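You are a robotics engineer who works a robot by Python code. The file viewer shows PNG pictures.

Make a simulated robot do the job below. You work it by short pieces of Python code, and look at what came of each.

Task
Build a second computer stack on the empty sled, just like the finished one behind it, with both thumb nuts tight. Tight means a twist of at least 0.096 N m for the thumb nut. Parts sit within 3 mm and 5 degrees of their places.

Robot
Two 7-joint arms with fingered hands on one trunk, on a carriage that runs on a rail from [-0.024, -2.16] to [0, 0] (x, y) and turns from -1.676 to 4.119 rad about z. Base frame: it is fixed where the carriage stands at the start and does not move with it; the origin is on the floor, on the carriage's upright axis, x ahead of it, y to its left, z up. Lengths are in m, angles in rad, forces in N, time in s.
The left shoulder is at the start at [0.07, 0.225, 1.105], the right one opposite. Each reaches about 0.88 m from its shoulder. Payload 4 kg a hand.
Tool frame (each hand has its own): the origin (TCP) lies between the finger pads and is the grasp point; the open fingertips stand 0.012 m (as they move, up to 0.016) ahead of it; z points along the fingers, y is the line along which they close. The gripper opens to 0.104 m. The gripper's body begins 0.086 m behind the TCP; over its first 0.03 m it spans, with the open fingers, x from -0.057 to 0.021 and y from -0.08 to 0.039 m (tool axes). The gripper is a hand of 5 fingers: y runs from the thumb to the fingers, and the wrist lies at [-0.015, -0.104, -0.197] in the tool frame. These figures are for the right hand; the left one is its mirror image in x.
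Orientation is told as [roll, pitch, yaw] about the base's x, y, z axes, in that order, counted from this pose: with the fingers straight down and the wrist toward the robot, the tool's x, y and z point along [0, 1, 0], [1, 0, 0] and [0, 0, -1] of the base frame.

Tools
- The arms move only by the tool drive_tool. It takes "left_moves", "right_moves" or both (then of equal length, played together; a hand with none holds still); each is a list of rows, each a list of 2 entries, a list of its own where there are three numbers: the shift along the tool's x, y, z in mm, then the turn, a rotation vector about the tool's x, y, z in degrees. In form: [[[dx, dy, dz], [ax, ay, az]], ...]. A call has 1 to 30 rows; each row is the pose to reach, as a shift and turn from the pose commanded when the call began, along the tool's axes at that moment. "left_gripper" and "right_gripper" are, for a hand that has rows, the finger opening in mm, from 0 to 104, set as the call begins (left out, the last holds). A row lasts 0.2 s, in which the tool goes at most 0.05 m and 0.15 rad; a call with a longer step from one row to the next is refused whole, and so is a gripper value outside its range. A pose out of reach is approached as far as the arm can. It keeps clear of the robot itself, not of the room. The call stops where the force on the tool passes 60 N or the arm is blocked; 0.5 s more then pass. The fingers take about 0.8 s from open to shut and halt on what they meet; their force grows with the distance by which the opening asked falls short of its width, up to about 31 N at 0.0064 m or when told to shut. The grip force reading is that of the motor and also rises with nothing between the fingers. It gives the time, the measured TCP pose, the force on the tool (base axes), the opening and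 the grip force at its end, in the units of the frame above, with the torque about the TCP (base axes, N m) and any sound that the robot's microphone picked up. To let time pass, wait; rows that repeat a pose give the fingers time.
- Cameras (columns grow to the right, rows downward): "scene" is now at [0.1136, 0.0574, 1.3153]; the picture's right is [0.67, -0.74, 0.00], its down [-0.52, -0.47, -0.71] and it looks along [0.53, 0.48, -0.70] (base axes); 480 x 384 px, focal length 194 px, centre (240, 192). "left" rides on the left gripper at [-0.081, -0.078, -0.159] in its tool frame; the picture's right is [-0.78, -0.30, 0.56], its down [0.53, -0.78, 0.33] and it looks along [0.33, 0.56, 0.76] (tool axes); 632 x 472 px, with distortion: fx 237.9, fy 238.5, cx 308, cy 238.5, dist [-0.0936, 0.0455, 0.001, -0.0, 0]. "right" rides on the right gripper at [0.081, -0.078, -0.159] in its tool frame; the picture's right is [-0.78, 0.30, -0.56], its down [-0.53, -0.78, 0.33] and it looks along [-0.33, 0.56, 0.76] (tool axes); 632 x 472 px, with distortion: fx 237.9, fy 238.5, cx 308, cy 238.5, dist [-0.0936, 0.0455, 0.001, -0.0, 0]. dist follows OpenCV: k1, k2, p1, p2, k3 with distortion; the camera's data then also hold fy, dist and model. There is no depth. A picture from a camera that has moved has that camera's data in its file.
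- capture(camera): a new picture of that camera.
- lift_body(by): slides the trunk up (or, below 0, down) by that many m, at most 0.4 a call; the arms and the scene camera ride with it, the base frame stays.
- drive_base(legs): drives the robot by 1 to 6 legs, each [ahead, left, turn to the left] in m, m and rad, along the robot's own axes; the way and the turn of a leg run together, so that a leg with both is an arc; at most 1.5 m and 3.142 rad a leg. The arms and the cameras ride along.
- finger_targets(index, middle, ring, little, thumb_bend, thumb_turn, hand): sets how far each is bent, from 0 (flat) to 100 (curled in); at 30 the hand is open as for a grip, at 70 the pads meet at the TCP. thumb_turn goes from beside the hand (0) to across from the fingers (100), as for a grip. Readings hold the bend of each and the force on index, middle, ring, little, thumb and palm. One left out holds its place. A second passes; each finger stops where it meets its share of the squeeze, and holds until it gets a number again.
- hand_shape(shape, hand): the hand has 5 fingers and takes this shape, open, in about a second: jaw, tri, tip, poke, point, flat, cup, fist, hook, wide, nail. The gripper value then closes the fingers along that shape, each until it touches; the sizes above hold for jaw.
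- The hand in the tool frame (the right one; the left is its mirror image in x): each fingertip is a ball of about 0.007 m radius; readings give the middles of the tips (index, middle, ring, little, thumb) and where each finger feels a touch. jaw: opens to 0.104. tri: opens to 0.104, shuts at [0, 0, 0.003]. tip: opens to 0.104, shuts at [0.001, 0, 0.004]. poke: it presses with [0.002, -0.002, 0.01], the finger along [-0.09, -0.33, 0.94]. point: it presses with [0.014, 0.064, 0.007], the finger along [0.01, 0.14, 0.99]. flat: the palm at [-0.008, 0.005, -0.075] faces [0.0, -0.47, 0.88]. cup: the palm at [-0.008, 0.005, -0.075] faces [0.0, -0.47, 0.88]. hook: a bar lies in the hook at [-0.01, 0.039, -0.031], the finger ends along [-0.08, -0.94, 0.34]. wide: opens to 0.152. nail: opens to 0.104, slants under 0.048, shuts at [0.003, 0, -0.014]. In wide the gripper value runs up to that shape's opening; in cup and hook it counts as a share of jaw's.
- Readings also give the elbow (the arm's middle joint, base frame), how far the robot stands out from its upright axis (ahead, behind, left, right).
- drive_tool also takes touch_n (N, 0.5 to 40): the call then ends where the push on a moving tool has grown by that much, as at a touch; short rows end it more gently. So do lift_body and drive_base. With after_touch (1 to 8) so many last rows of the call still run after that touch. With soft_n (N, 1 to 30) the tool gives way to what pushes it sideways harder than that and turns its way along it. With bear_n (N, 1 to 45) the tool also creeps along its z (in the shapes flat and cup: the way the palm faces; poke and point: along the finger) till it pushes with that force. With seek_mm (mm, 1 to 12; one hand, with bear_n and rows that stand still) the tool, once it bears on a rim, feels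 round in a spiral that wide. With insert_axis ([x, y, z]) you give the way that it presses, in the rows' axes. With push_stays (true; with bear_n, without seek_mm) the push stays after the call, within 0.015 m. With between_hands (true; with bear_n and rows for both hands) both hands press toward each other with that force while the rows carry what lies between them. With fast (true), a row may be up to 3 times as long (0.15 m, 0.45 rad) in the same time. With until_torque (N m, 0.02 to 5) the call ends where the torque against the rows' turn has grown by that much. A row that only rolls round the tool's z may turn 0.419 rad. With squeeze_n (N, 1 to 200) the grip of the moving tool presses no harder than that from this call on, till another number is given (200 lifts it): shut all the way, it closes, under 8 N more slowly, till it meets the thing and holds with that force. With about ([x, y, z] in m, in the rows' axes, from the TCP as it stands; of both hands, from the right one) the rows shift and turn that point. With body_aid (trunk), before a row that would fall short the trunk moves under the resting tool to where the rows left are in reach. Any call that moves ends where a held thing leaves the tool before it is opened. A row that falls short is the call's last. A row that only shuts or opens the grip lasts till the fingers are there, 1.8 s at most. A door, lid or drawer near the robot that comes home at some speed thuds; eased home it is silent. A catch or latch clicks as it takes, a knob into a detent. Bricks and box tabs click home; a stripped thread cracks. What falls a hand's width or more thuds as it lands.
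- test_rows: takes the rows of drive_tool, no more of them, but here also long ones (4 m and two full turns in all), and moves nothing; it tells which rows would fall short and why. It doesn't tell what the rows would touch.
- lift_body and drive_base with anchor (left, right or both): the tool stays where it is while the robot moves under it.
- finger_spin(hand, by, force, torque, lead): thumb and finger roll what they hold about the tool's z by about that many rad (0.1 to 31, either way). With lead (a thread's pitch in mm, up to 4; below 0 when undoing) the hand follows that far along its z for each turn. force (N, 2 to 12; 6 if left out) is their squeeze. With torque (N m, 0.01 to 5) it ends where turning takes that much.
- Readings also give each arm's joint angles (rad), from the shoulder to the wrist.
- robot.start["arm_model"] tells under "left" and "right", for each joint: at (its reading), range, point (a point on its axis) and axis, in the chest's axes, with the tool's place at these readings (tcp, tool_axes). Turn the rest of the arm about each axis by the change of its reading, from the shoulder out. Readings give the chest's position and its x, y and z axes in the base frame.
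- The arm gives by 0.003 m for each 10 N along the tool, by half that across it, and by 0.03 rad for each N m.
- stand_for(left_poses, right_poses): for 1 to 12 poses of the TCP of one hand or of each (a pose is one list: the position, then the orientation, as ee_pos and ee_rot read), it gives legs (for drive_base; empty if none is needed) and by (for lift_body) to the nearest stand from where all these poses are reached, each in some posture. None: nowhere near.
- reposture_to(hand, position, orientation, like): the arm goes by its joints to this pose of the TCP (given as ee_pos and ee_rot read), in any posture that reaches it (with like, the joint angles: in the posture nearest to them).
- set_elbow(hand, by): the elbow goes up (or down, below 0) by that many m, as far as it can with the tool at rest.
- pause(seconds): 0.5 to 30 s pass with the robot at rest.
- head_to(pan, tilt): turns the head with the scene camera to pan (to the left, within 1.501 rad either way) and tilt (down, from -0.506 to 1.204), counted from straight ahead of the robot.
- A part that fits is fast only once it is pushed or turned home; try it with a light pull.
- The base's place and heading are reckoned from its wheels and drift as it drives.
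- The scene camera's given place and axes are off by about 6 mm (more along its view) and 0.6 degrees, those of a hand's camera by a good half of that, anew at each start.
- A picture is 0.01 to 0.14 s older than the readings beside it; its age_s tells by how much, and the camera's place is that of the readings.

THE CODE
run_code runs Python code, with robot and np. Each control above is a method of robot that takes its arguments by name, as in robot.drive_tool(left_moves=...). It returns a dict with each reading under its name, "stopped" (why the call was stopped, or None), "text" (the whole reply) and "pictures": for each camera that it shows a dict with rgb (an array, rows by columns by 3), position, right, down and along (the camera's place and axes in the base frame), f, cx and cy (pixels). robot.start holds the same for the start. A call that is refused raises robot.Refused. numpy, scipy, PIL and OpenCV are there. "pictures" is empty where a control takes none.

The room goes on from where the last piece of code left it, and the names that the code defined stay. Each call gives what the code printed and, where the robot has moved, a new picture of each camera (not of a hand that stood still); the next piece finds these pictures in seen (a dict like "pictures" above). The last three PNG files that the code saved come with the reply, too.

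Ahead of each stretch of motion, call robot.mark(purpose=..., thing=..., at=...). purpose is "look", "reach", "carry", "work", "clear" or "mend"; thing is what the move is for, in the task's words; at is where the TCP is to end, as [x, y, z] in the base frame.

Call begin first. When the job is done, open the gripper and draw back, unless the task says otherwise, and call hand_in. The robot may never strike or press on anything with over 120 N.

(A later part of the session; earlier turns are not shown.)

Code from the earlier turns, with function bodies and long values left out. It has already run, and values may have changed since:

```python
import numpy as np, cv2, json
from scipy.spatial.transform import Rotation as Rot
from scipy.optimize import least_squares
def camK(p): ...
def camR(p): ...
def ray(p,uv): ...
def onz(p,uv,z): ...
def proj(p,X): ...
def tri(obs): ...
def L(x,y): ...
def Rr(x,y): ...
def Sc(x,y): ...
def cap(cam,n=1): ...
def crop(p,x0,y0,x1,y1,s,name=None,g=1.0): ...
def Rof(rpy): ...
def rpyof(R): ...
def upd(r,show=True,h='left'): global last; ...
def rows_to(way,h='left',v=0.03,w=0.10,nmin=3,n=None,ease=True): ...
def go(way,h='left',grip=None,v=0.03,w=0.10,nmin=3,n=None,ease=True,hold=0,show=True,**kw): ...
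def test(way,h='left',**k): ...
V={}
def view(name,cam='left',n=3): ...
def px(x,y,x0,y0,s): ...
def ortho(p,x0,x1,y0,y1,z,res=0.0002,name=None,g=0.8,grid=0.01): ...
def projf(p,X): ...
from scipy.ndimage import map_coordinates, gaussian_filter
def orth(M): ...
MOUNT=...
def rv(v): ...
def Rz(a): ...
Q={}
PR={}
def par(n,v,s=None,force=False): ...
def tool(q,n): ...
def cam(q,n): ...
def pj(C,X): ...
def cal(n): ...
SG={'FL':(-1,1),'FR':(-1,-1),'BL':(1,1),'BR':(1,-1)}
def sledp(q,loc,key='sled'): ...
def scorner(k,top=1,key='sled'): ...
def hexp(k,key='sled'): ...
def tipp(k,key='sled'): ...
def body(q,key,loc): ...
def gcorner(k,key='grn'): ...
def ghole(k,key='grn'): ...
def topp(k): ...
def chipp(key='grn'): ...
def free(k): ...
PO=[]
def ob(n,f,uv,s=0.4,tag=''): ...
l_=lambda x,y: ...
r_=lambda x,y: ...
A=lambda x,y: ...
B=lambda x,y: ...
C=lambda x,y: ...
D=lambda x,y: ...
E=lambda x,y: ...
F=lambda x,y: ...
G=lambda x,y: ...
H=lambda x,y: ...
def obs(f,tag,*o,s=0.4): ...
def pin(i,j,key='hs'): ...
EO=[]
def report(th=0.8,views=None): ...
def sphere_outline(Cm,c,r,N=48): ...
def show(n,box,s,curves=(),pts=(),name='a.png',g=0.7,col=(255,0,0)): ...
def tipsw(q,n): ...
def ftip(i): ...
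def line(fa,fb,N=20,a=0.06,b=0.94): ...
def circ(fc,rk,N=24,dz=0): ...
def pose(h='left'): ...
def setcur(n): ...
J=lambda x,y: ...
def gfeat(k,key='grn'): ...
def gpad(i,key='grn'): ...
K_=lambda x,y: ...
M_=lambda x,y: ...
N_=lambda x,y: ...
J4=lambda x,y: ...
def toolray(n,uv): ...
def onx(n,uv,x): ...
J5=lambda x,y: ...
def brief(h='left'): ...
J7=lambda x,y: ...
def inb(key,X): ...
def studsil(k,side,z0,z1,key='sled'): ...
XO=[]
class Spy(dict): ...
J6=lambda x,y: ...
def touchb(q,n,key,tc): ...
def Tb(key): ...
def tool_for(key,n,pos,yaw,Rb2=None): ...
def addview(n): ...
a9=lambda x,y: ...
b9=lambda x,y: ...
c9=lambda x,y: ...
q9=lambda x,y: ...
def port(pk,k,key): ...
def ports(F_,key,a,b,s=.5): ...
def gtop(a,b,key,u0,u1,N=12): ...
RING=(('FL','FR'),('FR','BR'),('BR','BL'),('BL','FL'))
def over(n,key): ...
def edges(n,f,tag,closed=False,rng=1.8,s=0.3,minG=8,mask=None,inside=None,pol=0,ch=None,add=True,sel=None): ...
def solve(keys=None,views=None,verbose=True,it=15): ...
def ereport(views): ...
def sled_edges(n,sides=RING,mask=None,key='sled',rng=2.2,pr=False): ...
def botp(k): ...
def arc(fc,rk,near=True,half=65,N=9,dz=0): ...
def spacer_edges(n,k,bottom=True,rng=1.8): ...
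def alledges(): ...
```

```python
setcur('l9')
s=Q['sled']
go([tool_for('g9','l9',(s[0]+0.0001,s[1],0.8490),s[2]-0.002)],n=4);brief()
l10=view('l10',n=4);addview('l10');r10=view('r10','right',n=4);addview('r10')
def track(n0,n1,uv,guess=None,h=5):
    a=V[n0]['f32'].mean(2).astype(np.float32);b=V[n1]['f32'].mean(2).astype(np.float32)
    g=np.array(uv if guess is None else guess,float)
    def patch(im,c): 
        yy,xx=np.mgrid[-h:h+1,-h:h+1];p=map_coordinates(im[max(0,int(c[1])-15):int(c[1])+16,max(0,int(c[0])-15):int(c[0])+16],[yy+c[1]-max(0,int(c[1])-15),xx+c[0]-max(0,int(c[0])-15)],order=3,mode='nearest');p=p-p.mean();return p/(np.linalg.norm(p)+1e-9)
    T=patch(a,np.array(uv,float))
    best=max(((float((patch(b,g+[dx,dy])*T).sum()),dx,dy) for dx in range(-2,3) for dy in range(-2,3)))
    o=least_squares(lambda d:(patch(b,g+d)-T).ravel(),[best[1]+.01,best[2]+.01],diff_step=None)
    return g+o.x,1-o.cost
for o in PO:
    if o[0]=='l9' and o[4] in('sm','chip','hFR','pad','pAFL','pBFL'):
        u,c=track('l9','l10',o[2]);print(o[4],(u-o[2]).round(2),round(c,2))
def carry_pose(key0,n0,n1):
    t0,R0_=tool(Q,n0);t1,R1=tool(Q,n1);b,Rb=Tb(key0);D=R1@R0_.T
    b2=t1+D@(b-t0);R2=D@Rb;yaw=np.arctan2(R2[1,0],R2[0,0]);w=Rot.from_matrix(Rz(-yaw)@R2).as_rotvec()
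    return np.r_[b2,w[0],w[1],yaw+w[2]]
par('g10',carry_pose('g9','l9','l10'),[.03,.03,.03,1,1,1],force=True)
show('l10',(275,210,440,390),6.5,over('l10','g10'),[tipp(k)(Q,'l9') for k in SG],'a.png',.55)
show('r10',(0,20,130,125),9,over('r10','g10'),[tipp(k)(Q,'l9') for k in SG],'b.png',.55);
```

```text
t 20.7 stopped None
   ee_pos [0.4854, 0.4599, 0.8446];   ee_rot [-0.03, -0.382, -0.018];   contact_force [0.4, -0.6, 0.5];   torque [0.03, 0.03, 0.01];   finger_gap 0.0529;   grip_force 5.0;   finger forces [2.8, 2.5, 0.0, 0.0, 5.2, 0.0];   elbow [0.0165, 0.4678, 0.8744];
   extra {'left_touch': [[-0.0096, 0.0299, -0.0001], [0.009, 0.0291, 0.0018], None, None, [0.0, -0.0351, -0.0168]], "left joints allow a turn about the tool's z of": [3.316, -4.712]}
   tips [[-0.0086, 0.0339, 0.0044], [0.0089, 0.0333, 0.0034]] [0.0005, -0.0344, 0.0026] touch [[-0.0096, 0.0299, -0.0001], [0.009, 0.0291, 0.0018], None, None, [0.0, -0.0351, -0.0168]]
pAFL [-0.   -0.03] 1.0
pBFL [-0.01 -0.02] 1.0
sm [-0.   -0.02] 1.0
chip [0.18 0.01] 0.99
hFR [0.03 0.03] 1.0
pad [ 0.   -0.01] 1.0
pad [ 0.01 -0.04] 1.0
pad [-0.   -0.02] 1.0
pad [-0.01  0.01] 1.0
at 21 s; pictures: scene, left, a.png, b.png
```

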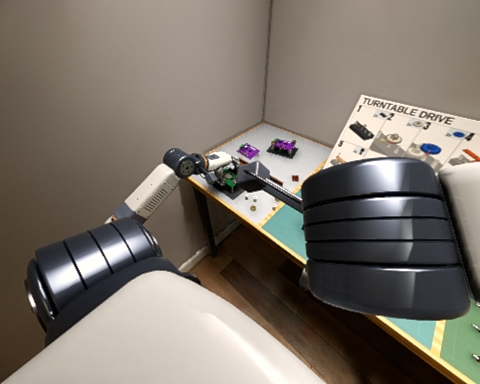

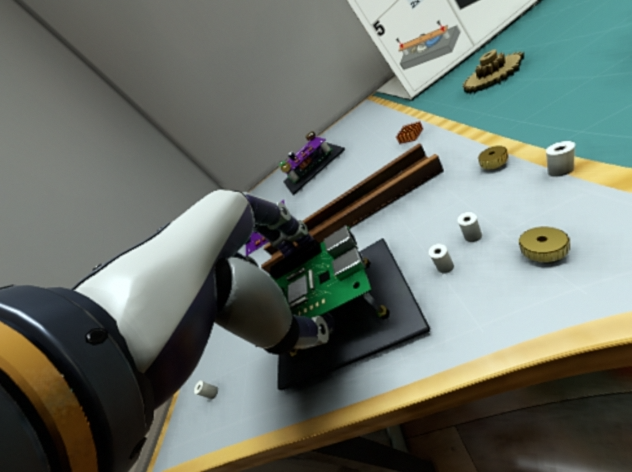

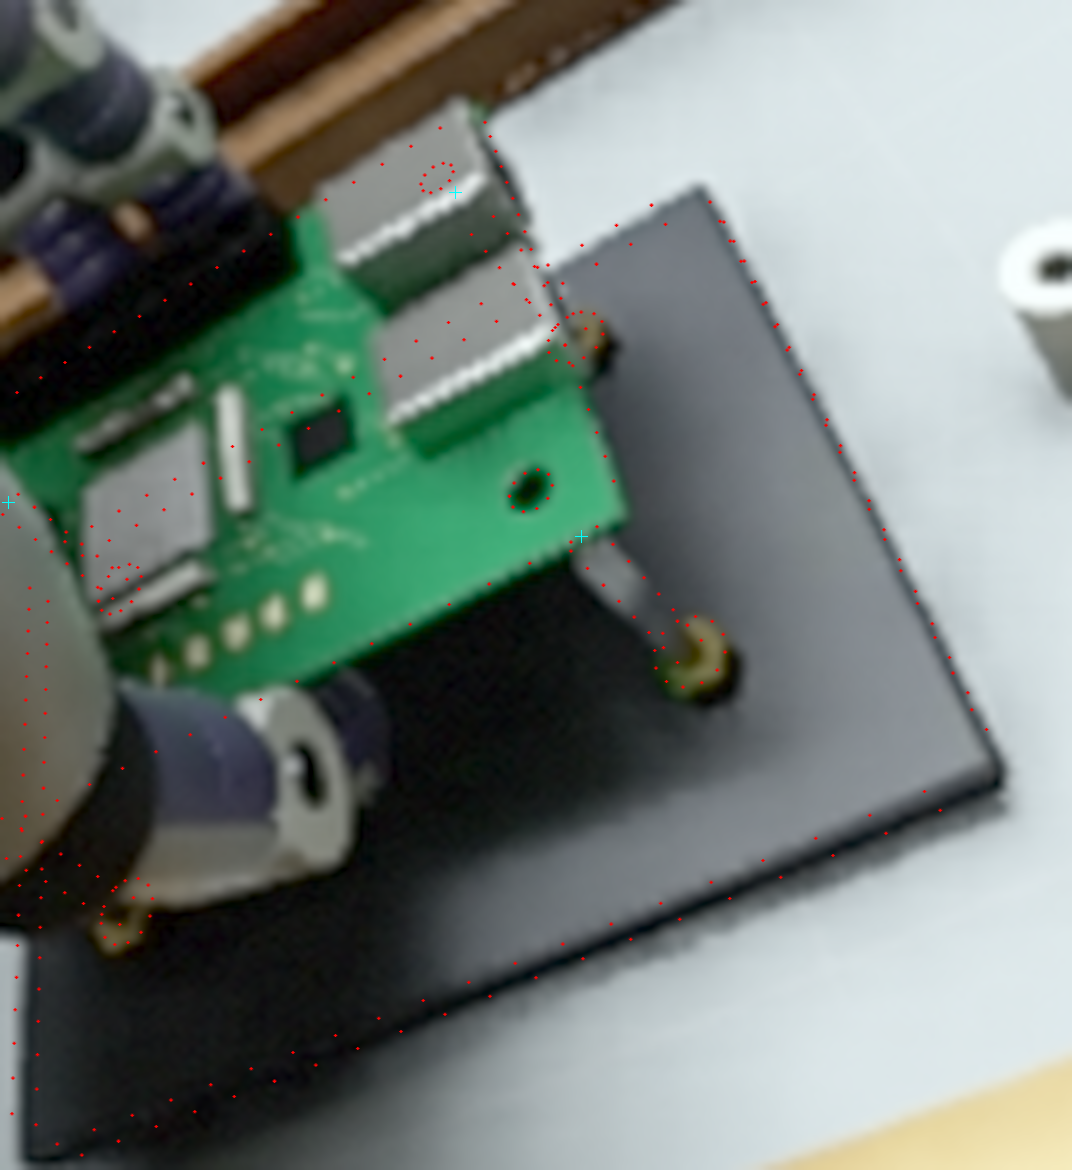

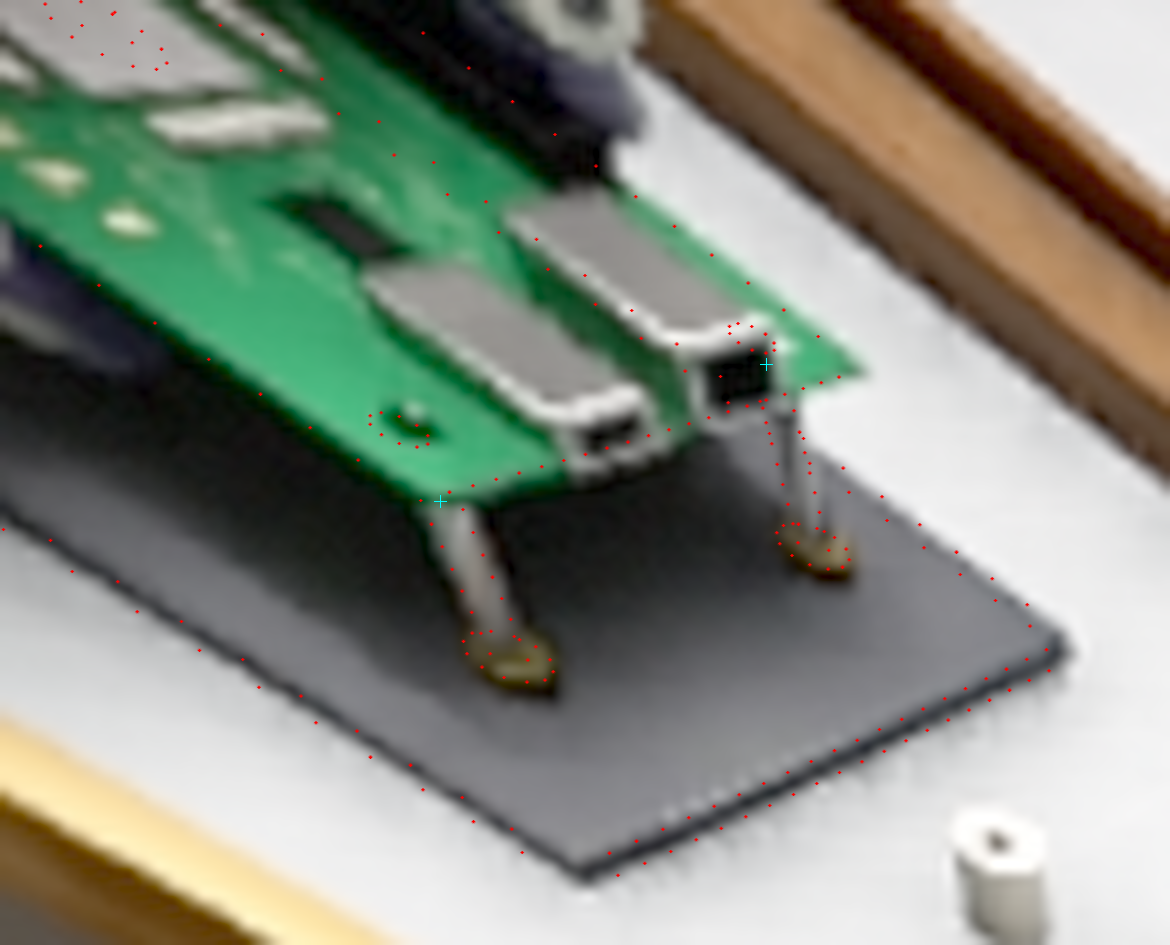

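```python
class Alias:
    def __init__(s,q,m): s.q=q;s.m=m
    def __getitem__(s,k): return s.q[s.m.get(k,k)]
def rekey(f,m): return lambda q,n:f(Alias(q,m),n)
def follow(n0,n1,m={},only=None,skip=(),minc=0.9,h=5,pr=False):
    PO[:]=[o for o in PO if not(o[0]==n1 and (only is None or o[4] in only))]
    k=0
    for n,f,uv,s,t in list(PO):
        if n!=n0 or t in skip or (only is not None and t not in only): continue
        f1=rekey(f,m) if m else f
        g=uv+pj(cam(Q,n1),f1(Q,n1))[0]-pj(cam(Q,n0),f(Q,n0))[0]
        if not(6<g[0]<625 and 6<g[1]<465): continue
        u,c=track(n0,n1,uv,g,h)
        if pr: print(t,(u-g).round(2),round(c,2),end=' | ')
        if c>minc and np.linalg.norm(u-g)<3.5: ob(n1,f1,u,s,t);k+=1
    return k
print(follow('l9','l10',{'g9':'g10'},pr=True,minc=.93));print(follow('r9','r10',{'g9':'g10'},pr=True,minc=.9,h=4))
solve(['g10','v_l10','v_r10'],['l10','r10'])
def e10(n,rn,key):
    sled_edges(n,RING[:2],rng=1.5);sled_edges(n,RING[2:3],mask=lambda uv:uv[:,0]>364);sled_edges(n,RING[3:],mask=lambda uv:uv[:,1]>357)
    sled_edges(rn,RING[:2]);sled_edges(rn,RING[2:3],mask=lambda uv:uv[:,0]>98)
    for k in '1234': spacer_edges(n,'sp'+k)
    c=Q[key][:3];edges(n,circ(ghole('FR',key),'rh',12),'hFR',True,pol=1,rng=1.3)
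    edges(n,gtop('FR','FL',key,.03,.36),'gF',inside=c,pol=-1,ch=[-.3,1,-.3],s=.4,minG=5)
    edges(n,gtop('FR','BR',key,.03,.2,6),'gR',inside=c,pol=-1,ch=[-.5,1,-.3],minG=5)
    edges(rn,gtop('FR','FL',key,.03,.4),'gF',inside=c,pol=-1);edges(rn,gtop('BR','BL',key,.03,.25),'gB',inside=c,pol=1)
e10('l10','r10','g10')
solve(verbose=['sled','sdim','g9','g10','v_l10','v_r10','m_left']);ereport(['l10']);report(.7,['l10'])
for k in SG: print(k,((ghole(k,'g10')(Q,'l10')-tipp(k)(Q,'l10'))*1000).round(2))
```

```text
pAFL [-0.   -0.03] 1.0 | pAFR [ 0.08 -0.02] 0.98 | pABR [-0.16 -0.41] 0.98 | pABL [-0.01  0.05] 1.0 | pBFL [-0.01 -0.02] 1.0 | pBFR [-0.06  0.03] 1.0 | pBBR [-0.53 -0.17] 0.85 | pBBL [-0.19  0.13] 0.97 | sm [-0.   -0.02] 1.0 | chip [0.18 0.01] 0.99 | hFR [0.03 0.03] 1.0 | gFR [-0.01 -0.57] 0.93 | gBR [-1.   -1.63] 0.83 | pad [ 0.   -0.01] 1.0 | pad [ 0.01 -0.04] 1.0 | pad [-0.   -0.02] 1.0 | pad [-0.01  0.01] 1.0 | xFR [0.74 1.73] 0.94 | xFL [1.05 1.75] 0.7 | sp1 [1.09 1.45] 1.0 | sp2 [1.06 1.28] 0.99 | sp3 [1.68 0.97] 0.99 | nut1 [1.48 1.72] 0.99 | nut2 [1.19 0.6 ] 0.99 | 20
pAFL [ 1.27 -0.74] 0.96 | pAFR [ 0.6  -0.71] 0.95 | pABR [ 0.75 -0.51] 0.94 | pBFL [ 1.03 -0.48] 0.98 | pBFR [ 0.96 -0.69] 0.93 | pBBR [ 1.33 -0.49] 0.95 | sm [ 0.82 -0.63] 0.98 | hFR [ 1.33 -0.33] 0.92 | gFR [-2.58 -2.42] 0.86 | gBR [ 0.59 -0.41] 0.99 | pad [ 1.41 -0.37] 0.97 | xFR [0.34 0.29] 0.97 | xBR [0.36 0.29] 0.97 | sp1 [0.28 0.14] 1.0 | sp2 [0.15 0.11] 1.0 | sFR [0.55 0.14] 1.0 | sBR [0.26 0.18] 1.0 | 16
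g10 [481.5 460.  848.8  -3.9  11.7 -17.6] +- [0.4 0.3 0.4 6.  8.3 5.2]
v_l10 [ 1.  -0.   0.7  0.6  0.8  0.7] +- [0.2 0.1 0.3 1.6 1.8 1.2]
v_r10 [ 0.1  0.8 -0.3 -0.5 -0.   0.1] +- [0.7 0.6 0.8 1.6 1.8 1.5]
rms 0.79 72
m_left [-0.3 -0.8  4.4  1.   1.7 -9.6] +- [0.7 0.4 0.6 1.8 1.5 1.8]
sled [481.3 459.5 -26.7] +- [0.5 0.7 2.4]
sdim [47.8 63.6  5.2] +- [0.1 0.2 0.2]
g9 [479.4 458.1 858.    5.7  27.9 -32.7] +- [0.5 0.7 0.6 5.4 4.1 4.3]
v_l10 [0.7 0.1 0.9 2.2 0.5 1.1] +- [0.4 0.4 0.4 1.  1.6 0.8]
v_r10 [-0.3 -0.1  0.7 -0.5 -0.1  0.5] +- [0.8 0.7 0.8 1.7 1.7 1.6]
g10 [481.5 460.  848.8   1.1   4.7 -22.7] +- [0.5 0.8 0.6 5.9 4.4 4.9]
rms 0.91 2371
l10 sFLFR 5 0.89 0.13 | l10 sFRBR 20 -0.27 0.13 | l10 sBRBL 3 -0.33 0.12 | l10 sBLFL 5 -0.27 0.18 | l10 sp1o 24 -0.01 0.18 | l10 sp1i 12 0.33 0.27 | l10 sp1b 9 -0.31 0.23 | l10 sp2o 24 0.08 0.26 | l10 sp2i 12 0.41 0.35 | l10 sp2b 9 -0.36 0.3 | l10 sp3o 24 0.24 0.39 | l10 sp3i 12 0.36 0.23 | l10 sp3b 9 -0.42 0.1 | l10 sp4o 24 0.08 0.34 | l10 sp4i 12 0.1 0.19 | l10 sp4b 9 -0.38 0.2 | l10 hFR 12 0.03 0.15 | l10 gF 12 0.18 0.12 | l10 gR 6 -0.02 0.07 | 
l10 pAFL [ 0.77 -0.09]
l10 pABR [0.63 0.59]
l10 pABL [0.24 0.68]
l10 pBFR [-0.54  0.46]
l10 pBBL [ 1.1  -0.63]
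l10 xFR [ 0.77 -0.32]
FL [[0.   0.38 4.86]]
FR [[ 0.32  0.37 10.97]]
BL [[ 0.01  0.58 10.82]]
BR [[0.32 0.57 4.53]]
at 21 s; pictures: none, as the robot has not moved
```

```python
setcur('l10')
s=Q['sled']
go([tool_for('g10','l10',(s[0],s[1],0.8465),s[2]),tool_for('g10','l10',(s[0],s[1],0.8405),s[2])],n=6,ease=False,touch_n=2.5);brief()
l11=view('l11',n=3);addview('l11');r11=view('r11','right',n=3);addview('r11')
for o in PO:
    if o[0]=='l9' and o[4] in('sm','chip','hFR','pad','pAFL','pBFL'):
        u,c=track('l9','l11',o[2]);print(o[4],(u-o[2]).round(2),round(c,2))
crop(l11,275,210,440,390,6.5,'a.png',.55);crop(r11,0,20,130,125,9,'b.png',.7);
```

```text
t 22.2 stopped None
   ee_pos [0.4877, 0.46, 0.8374];   ee_rot [-0.031, -0.386, -0.02];   contact_force [0.6, -0.9, -0.5];   torque [0.0, -0.02, -0.02];   finger_gap 0.0529;   grip_force 5.6;   finger forces [2.7, 2.5, 0.0, 0.0, 5.3, 0.0];   elbow [0.0158, 0.4677, 0.8728];
   extra {'left_touch': [[-0.0084, 0.0301, 0.0012], [0.0093, 0.0285, 0.0024], None, None, [0.0003, -0.0345, -0.0176]], "left joints allow a turn about the tool's z of": [3.316, -4.712]}
   tips [[-0.0086, 0.0339, 0.0044], [0.0089, 0.0333, 0.0034]] [0.0005, -0.0344, 0.0026] touch [[-0.0084, 0.0301, 0.0012], [0.0093, 0.0285, 0.0024], None, None, [0.0003, -0.0345, -0.0176]]
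pAFL [-0.21  0.05] 0.98
pBFL [-0.43  0.07] 0.95
sm [-0.2   0.04] 0.99
chip [0.12 0.01] 0.98
hFR [-0.61 -0.19] 0.95
pad [-0.19 -0.02] 0.99
pad [-0.24  0.12] 0.98
pad [-0.28  0.26] 0.99
pad [-0.07  0.12] 0.98
at 22 s; pictures: scene, left, a.png, b.png
```

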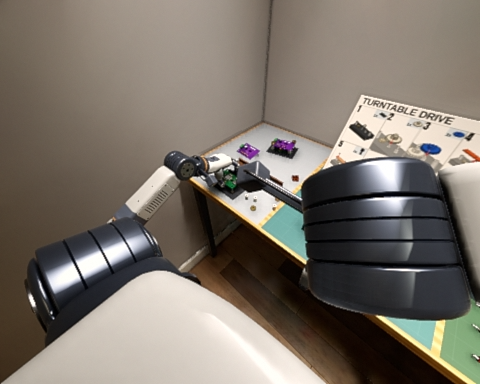

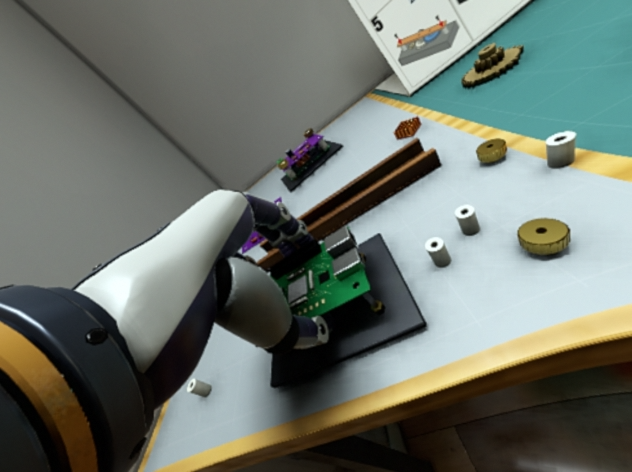

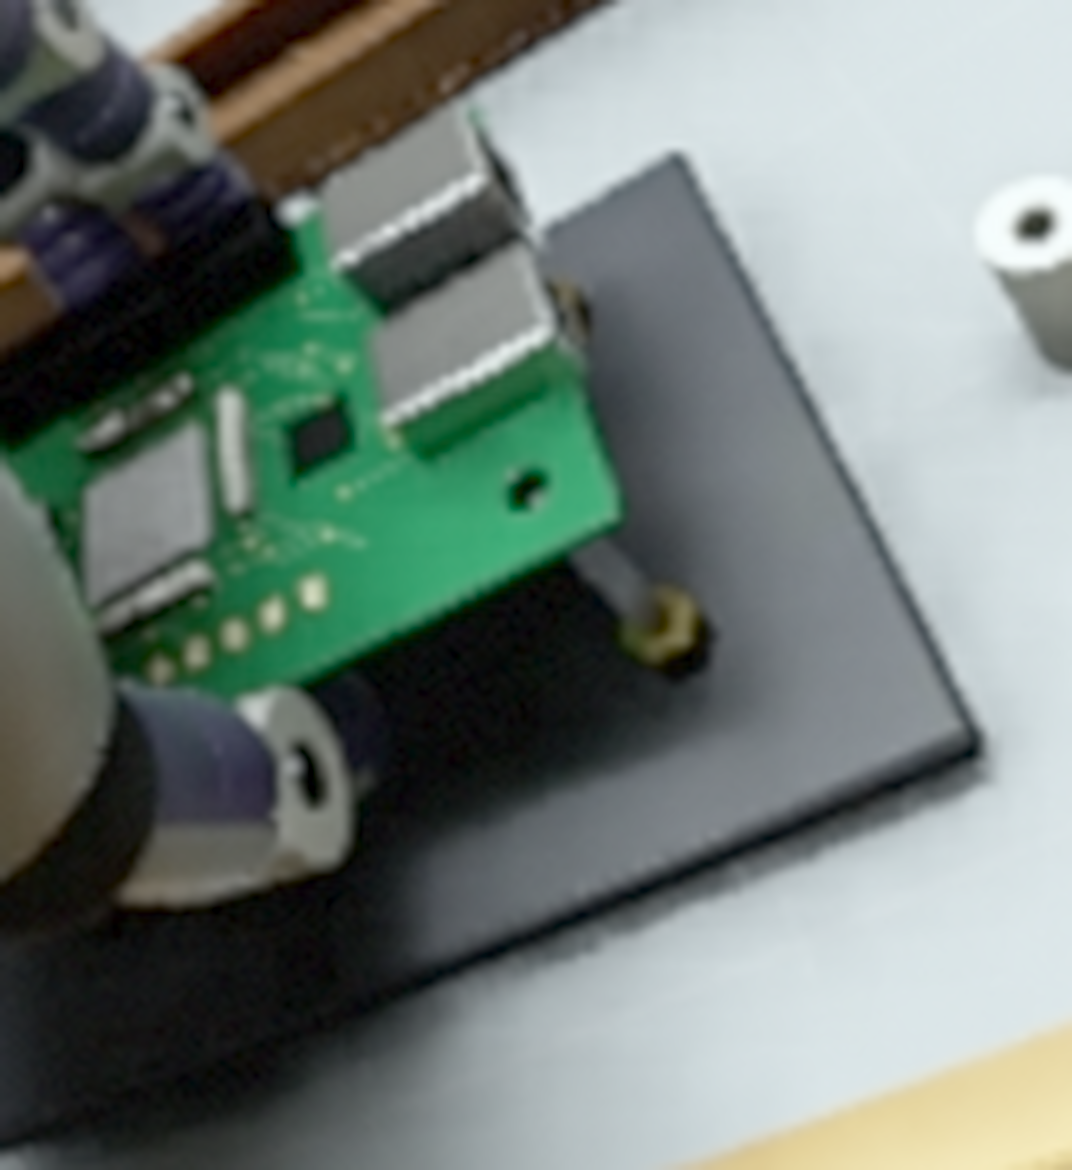

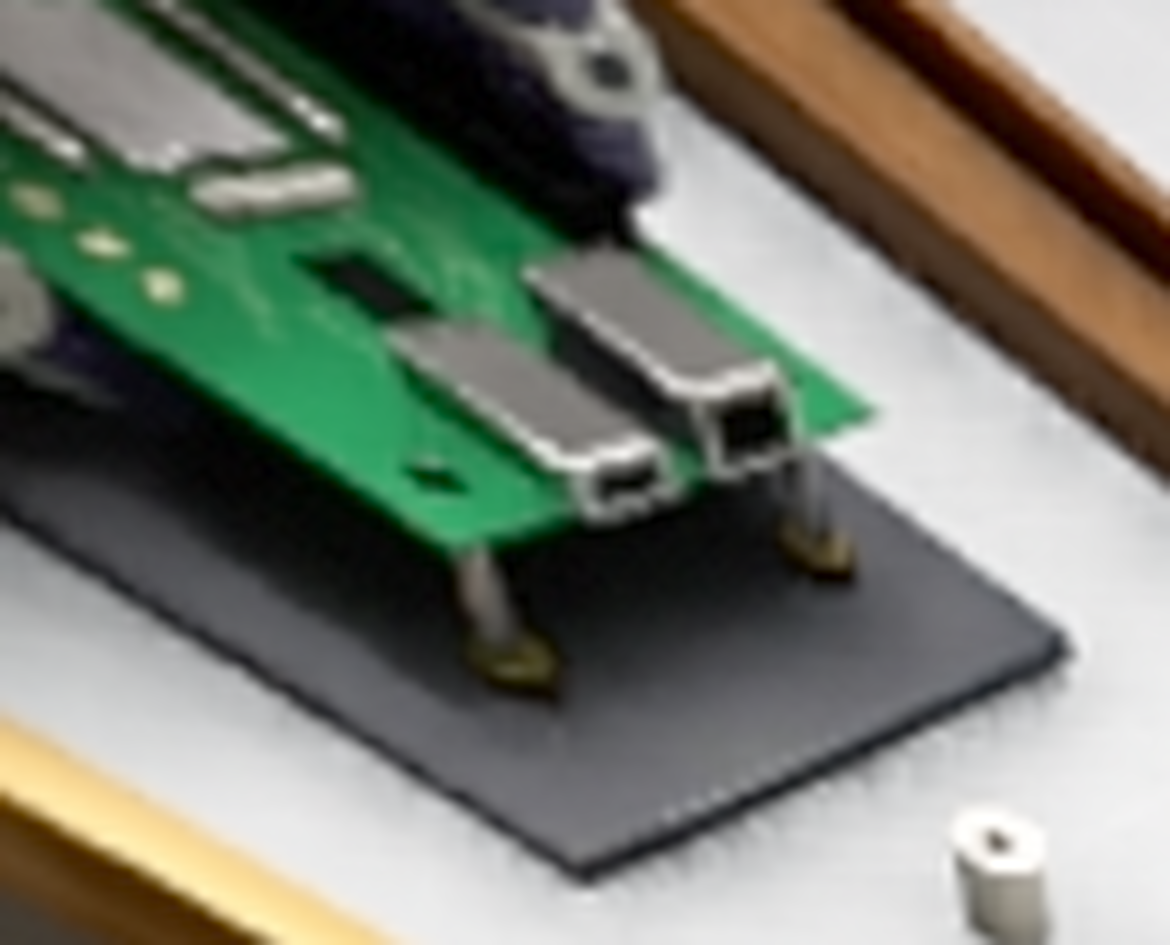

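```python
par('g11',carry_pose('g10','l10','l11'),[.03,.03,.03,1,1,1],force=True)
print(follow('l10','l11',{'g10':'g11'},minc=.93),follow('r10','r11',{'g10':'g11'},minc=.9,h=4))
solve(['g11','v_l11','v_r11'],['l11','r11'],verbose=False)
e10('l11','r11','g11');solve(['g11','v_l11','v_r11'],['l11','r11'])
for k in SG: print(k,((ghole(k,'g11')(Q,'l11')-tipp(k)(Q,'l11'))*1000).round(2))
print(setcur('l11'),tipsw(Q,'l11')[4])
```

```text
17 16
g11 [481.6 459.8 840.9 -11.7   5.6 -31.4] +- [0.2 0.2 0.2 5.2 3.8 4.1]
v_l11 [-0.1 -0.4 -0.4  2.3 -0.5  0.8] +- [0.1 0.  0.  0.3 1.5 0.3]
v_r11 [-0.2  0.   0.5 -0.4  0.2  0.1] +- [0.7 0.6 0.7 1.5 1.6 1.4]
rms 1.02 361
FL [[ 0.45  0.36 -3.45]]
FR [[0.07 0.38 3.67]]
BL [[0.44 0.11 2.46]]
BR [[ 0.06  0.13 -2.81]]
(array([0.4866, 0.4595, 0.8369]), array([-0.0297, -0.3852, -0.0187])) [0.4557 0.4605 0.8216]
at 22 s; pictures: none, as the robot has not moved
```

```python
t,R=pose()
go([(t+[-0.0002,-0.0002,-0.008],None)],n=5,ease=False,touch_n=2.5);brief()
l12=view('l12',n=2);addview('l12');r12=view('r12','right',n=2);addview('r12')
crop(l12,275,210,440,390,6.5,'a.png',.55);crop(r12,0,20,130,125,9,'b.png',.7);
```

```text
t 23.8 stopped stopped in row 5 (left hand): the force on the tool changed by as much as was asked; the commanded pose now lies on the row's line, as far along as the tool got
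   ee_pos [0.4851, 0.4599, 0.8328];   ee_rot [-0.033, -0.383, -0.021];   contact_force [-0.1, 0.3, 0.4];   torque [-0.01, 0.03, 0.0];   finger_gap 0.0527;   grip_force 5.1;   finger forces [3.0, 2.9, 0.0, 0.0, 6.3, 0.0];   elbow [0.0134, 0.4637, 0.8725];
   extra {'left_touch': [[-0.0083, 0.03, 0.0011], [0.0087, 0.0289, 0.0018], None, None, [0.0003, -0.0345, -0.0173]], "left joints allow a turn about the tool's z of": [3.316, -4.712], 'stopped in row 5 (left hand)': "the force on the tool changed by as much as was asked; the commanded pose now lies on the row's line, as far along as the tool got"}
   tips [[-0.0086, 0.0339, 0.0044], [0.0089, 0.0333, 0.0034]] [0.0005, -0.0344, 0.0026] touch [[-0.0083, 0.03, 0.0011], [0.0087, 0.0289, 0.0018], None, None, [0.0003, -0.0345, -0.0173]]
at 24 s; pictures: scene, left, a.png, b.png
```

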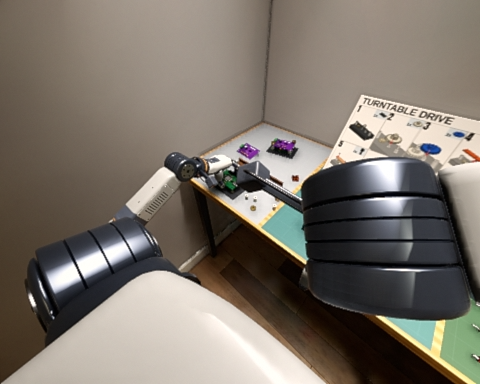

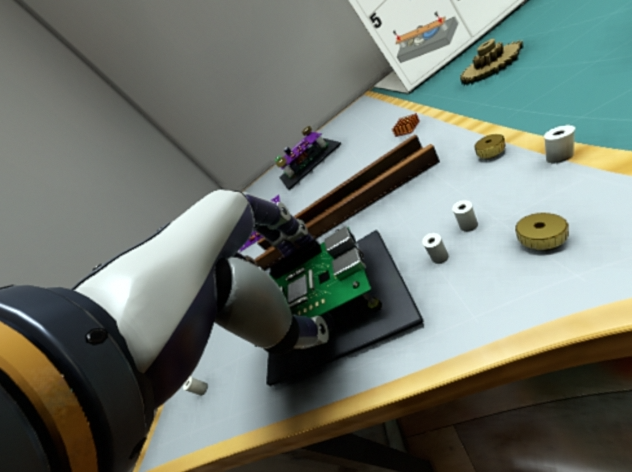

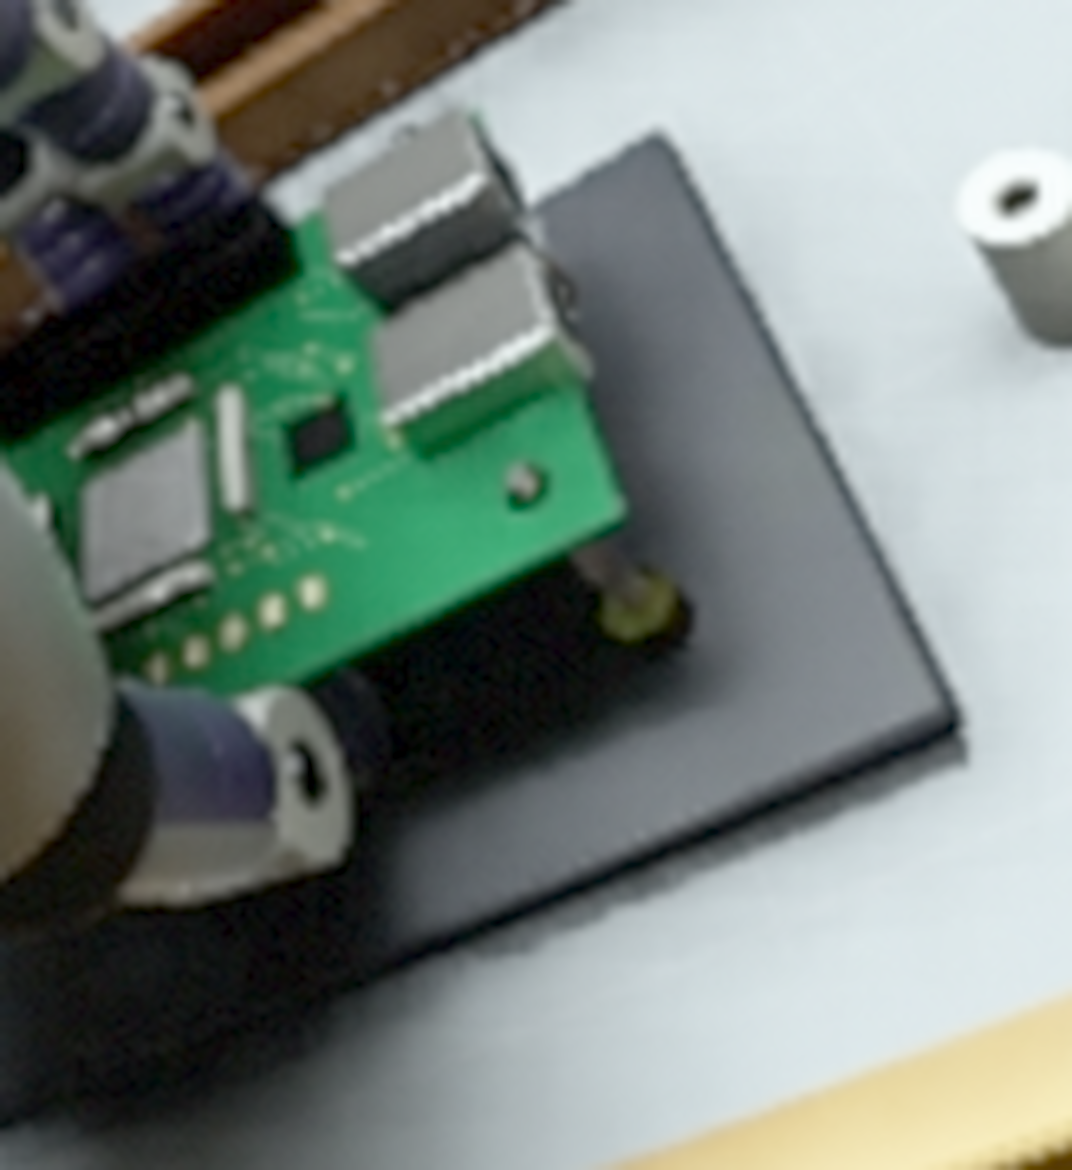

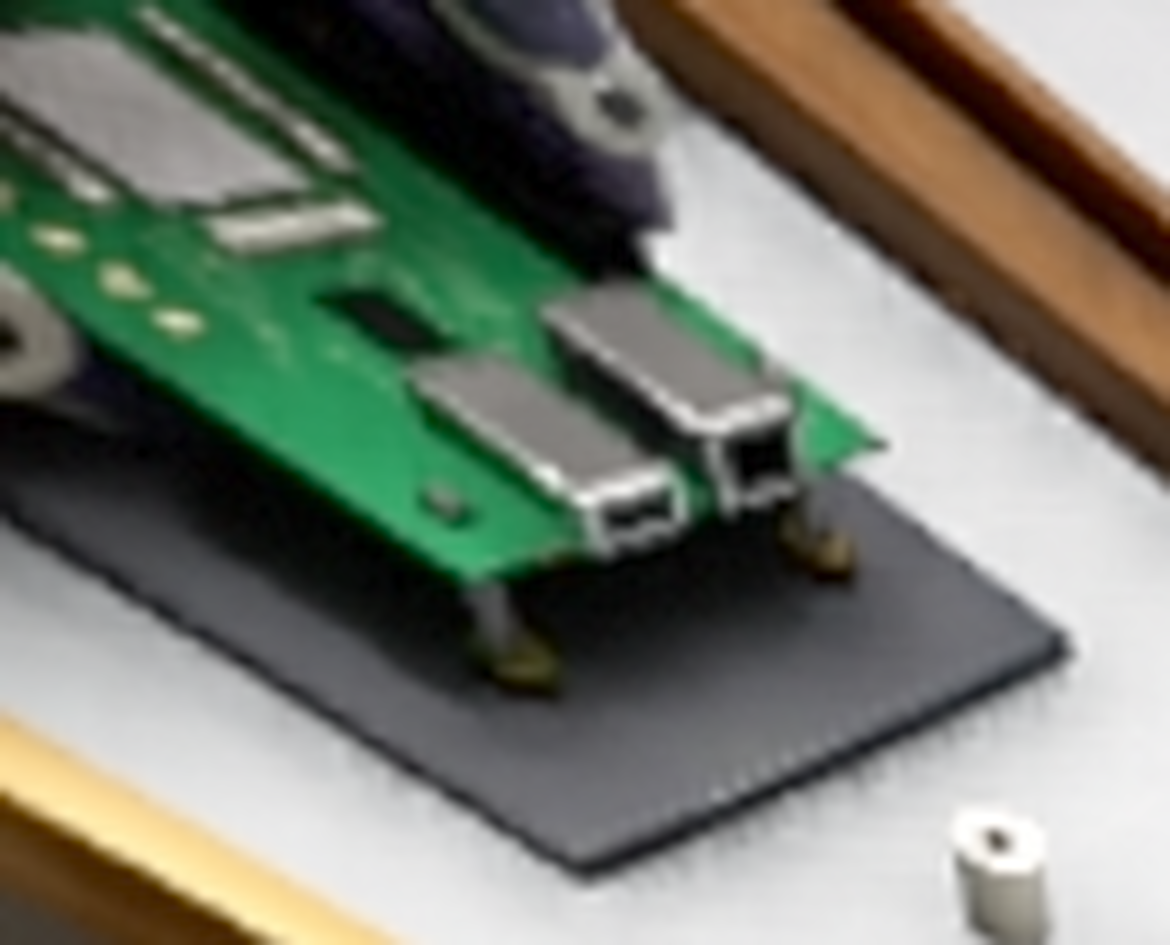

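```python
robot.mark(purpose="clear",thing="green computer board",at=[0.484,0.46,0.845])
t,R=pose()
go([(t+[0,0,0.005],None)],grip=66,n=1);brief()
t,R=pose()
go([(t+[-0.003,0,0.005],(-0.02,-0.25,-0.02))],grip=88,n=2);brief()
l13=view('l13',n=3);addview('l13');r13=view('r13','right',n=2);addview('r13')
crop(l13,255,200,440,400,5.5,'a.png',.55);crop(r13,0,20,130,125,9,'b.png',.7);
```

```text
t 24.6 stopped None
   ee_pos [0.4869, 0.4596, 0.8377];   ee_rot [-0.033, -0.383, -0.018];   contact_force [0.1, 0.5, -0.5];   torque [0.01, 0.0, 0.01];   finger_gap 0.0633;   grip_force 0.1;   finger forces [0.0, 0.1, 0.0, 0.0, 0.1, 0.0];   elbow [0.0148, 0.4663, 0.8709];
   extra {"left joints allow a turn about the tool's z of": [3.316, -4.712]}
   tips [[-0.0089, 0.0405, 0.0037], [0.0085, 0.0398, 0.0044]] [0.0001, -0.0398, 0.0037] touch None
t 25.5 stopped None
   ee_pos [0.4831, 0.4595, 0.8432];   ee_rot [-0.021, -0.257, -0.03];   contact_force [0.4, 0.4, 0.2];   torque [-0.01, 0.0, -0.02];   finger_gap 0.0874;   grip_force 0.0;   finger forces [0.0, 0.0, 0.1, 0.0, 0.0, 0.1];   elbow [0.031, 0.4899, 0.8906];
   extra {"left joints allow a turn about the tool's z of": [3.316, -4.538]}
   tips [[-0.0089, 0.0509, 0.0043], [0.0091, 0.0516, 0.0047]] [0.0004, -0.0526, 0.0028] touch None
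at 25 s; pictures: scene, left, a.png, b.png
```

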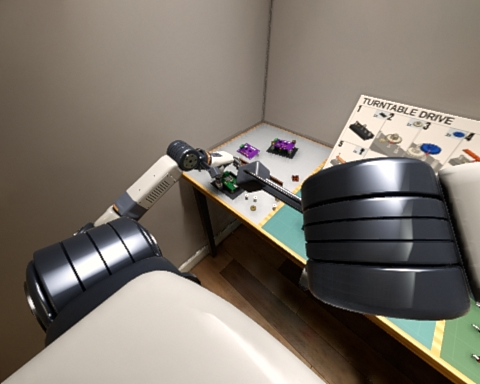

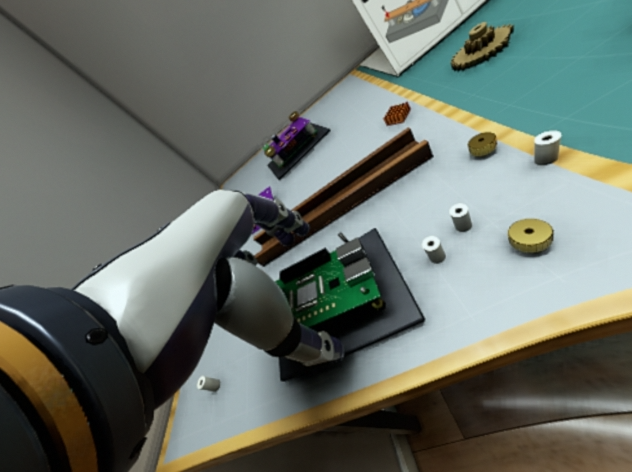

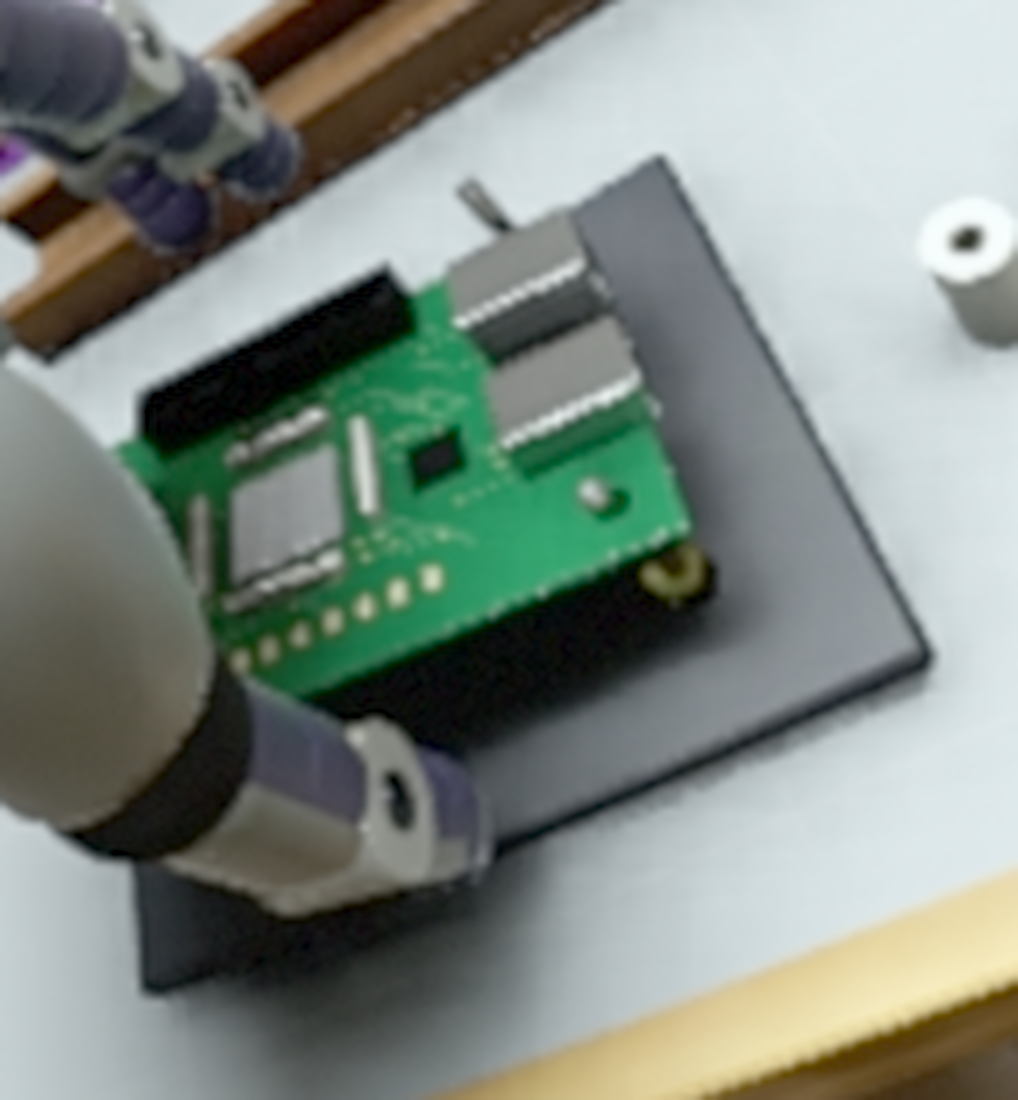

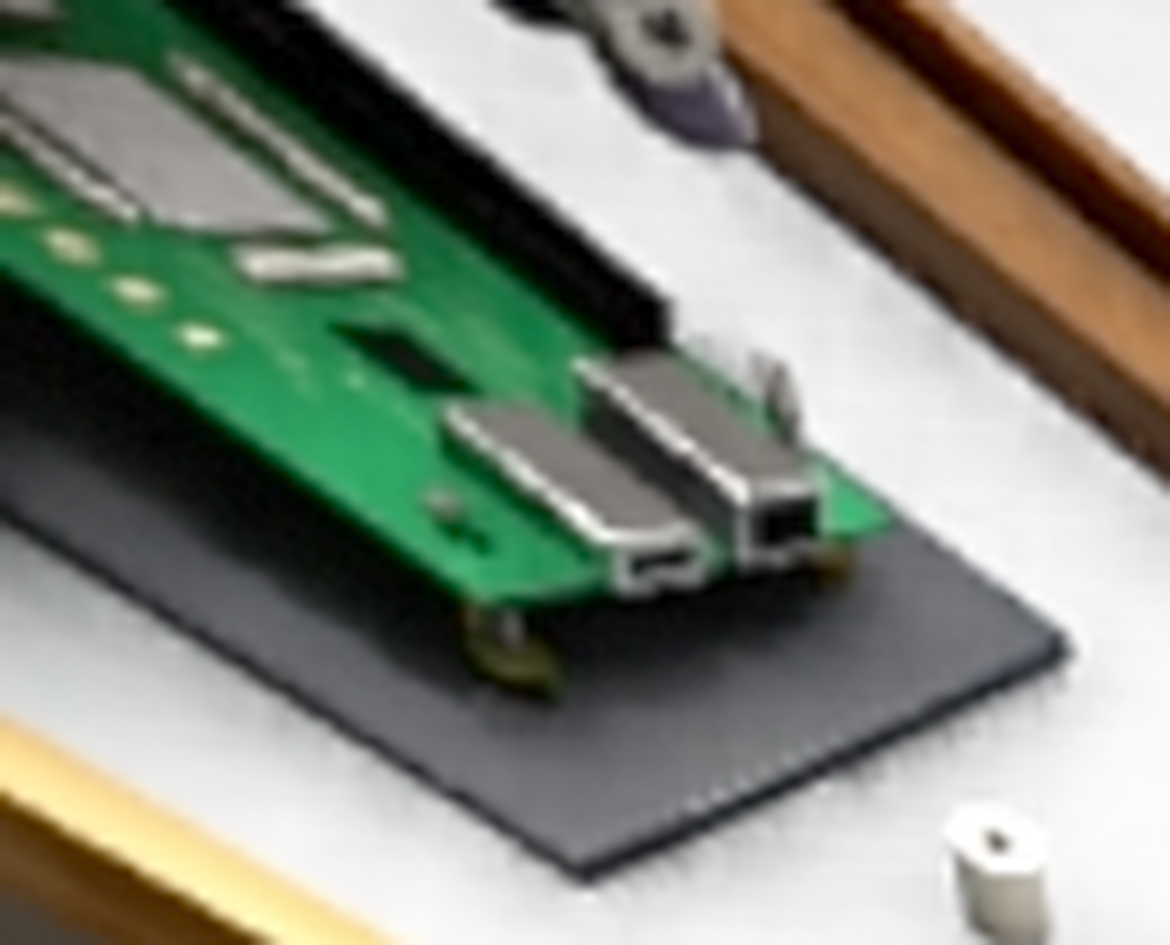

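```python
a13=lambda x,y:('l13',px(x,y,255,200,5.5));q13=lambda x,y:('r13',px(x,y,0,20,9))
par('g13',[0.4813,0.4595,0.83,0,0.12,-0.027],[.03,.03,.03,1,1,1],force=True)
obs(gfeat('g_sm','g13'),'sm',a13(436,458),q13(402,359),s=.3);obs(chipp('g13'),'chip',a13(286,510),s=.4)
obs(gcorner('FR','g13'),'gFR',a13(692,528),q13(492,600),s=.6);obs(gcorner('BR','g13'),'gBR',q13(895,522),s=.8)
for i,xy in enumerate([(432,579),(399,594),(366,609),(334,622),(302,635),(270,650)]): obs(gpad(i,'g13'),'pad',a13(*xy),s=.3)
for i,xy in enumerate([(201,337),(138,291),(70,246)]): obs(gpad(i,'g13'),'pad',q13(*xy),s=.3)
obs(gfeat('hd1','g13'),'hd1',a13(389,262),s=.6);obs(gfeat('hd3','g13'),'hd3',a13(138,398),s=.6)
print(follow('l11','l13',only=('sp1','sp2','sp3','nut1','nut2'),minc=.85),follow('r11','r13',only=('sp1','sp2','sFR','sBR'),h=4))
obs(hexp('FR'),'xFR',a13(675,568),s=.7);obs(tipp('BR'),'tBR',a13(468,187),s=.7);obs(tipp('FR'),'tFR',a13(593,491),s=.7)
solve(['g13','v_l13','v_r13'],['l13','r13'],verbose=False)
sled_edges('l13',RING[1:2]);sled_edges('r13',RING[:2])
for k in '1234': spacer_edges('l13','sp'+k)
solve(['g13','v_l13','v_r13'],['l13','r13'])
for k in SG: print(k,((ghole(k,'g13')(Q,'l13')-hexp(k)(Q,'l13'))*1000).round(2))
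print(setcur('l13'),tipsw(Q,'l13'))
```

```text
5 4
g13 [481.4 459.5 832.5 115.9 179.6 -16.1] +- [0.4 0.3 0.5 9.1 7.9 5.1]
v_l13 [-0.3 -0.6  0.2  2.6  0.   0.3] +- [0.1 0.  0.  0.4 1.7 0.3]
v_r13 [ 0.1  0.6 -0.2 -0.8 -0.2  0.1] +- [0.7 0.6 0.8 1.5 1.7 1.4]
rms 0.92 287
FL [[ 0.42 -0.82 29.4 ]]
FR [[ 0.45 -0.3  20.25]]
BL [[-0.39  0.27 20.19]]
BR [[-0.37  0.8  11.03]]
(array([0.483 , 0.4586, 0.8421]), array([-0.0191, -0.257 , -0.029 ])) [[0.533  0.4482 0.8511]
 [0.5344 0.4661 0.8505]
 [0.4627 0.4858 0.893 ]
 [0.4607 0.4968 0.9   ]
 [0.4328 0.4604 0.826 ]]
at 25 s; pictures: none, as the robot has not moved
```

```python
t,R=pose();off=tipsw(Q,'l13')[4]-t
def th(p): return (np.array(p)-off,None)
robot.mark(purpose="mend",thing="green computer board (press the high corner down)",at=th((0.458,0.481,0.822))[0].tolist())
go([th((0.433,0.466,0.852)),th((0.446,0.476,0.859)),th((0.458,0.481,0.854))],v=0.012,n=6)
t,R=pose()
go([th((0.458,0.481,0.8215))],n=8,ease=False,touch_n=4);brief()
l14=view('l14',n=3);addview('l14');r14=view('r14','right',n=2);addview('r14')
crop(l14,255,200,440,400,5.5,'a.png',.55);crop(r14,0,20,130,125,9,'b.png',.7);print(tipsw(Q,'l14')[4])
```

```text
t 27.1 stopped None
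   ee_pos [0.5102, 0.4801, 0.8691];   ee_rot [-0.021, -0.257, -0.03];   contact_force [0.2, -0.1, 0.2];   torque [0.0, -0.01, 0.01];   finger_gap 0.0874;   grip_force 0.0;   finger forces [0.0, 0.0, 0.0, 0.0, 0.0, 0.0];   elbow [0.0609, 0.5067, 0.9127];
   extra {"left joints allow a turn about the tool's z of": [3.142, -1.571]}
t 29.0 stopped None
   ee_pos [0.5068, 0.4803, 0.8409];   ee_rot [-0.02, -0.256, -0.029];   contact_force [0.3, 0.5, 1.3];   torque [-0.03, 0.07, 0.01];   finger_gap 0.0875;   grip_force 0.0;   finger forces [0.1, 0.0, 0.1, 0.0, 1.5, 0.0];   elbow [0.0537, 0.4967, 0.9019];
   extra {'left_touch': [None, None, None, None, [-0.0035, -0.0588, 0.0099]], "left joints allow a turn about the tool's z of": [3.142, -4.363]}
   tips [[-0.0089, 0.0509, 0.0043], [0.0091, 0.0516, 0.0047]] [0.0001, -0.0531, 0.0027] touch [None, None, None, None, [-0.0035, -0.0588, 0.0099]]
[0.4568 0.4811 0.8237]
at 29 s; pictures: scene, left, a.png, b.png
```

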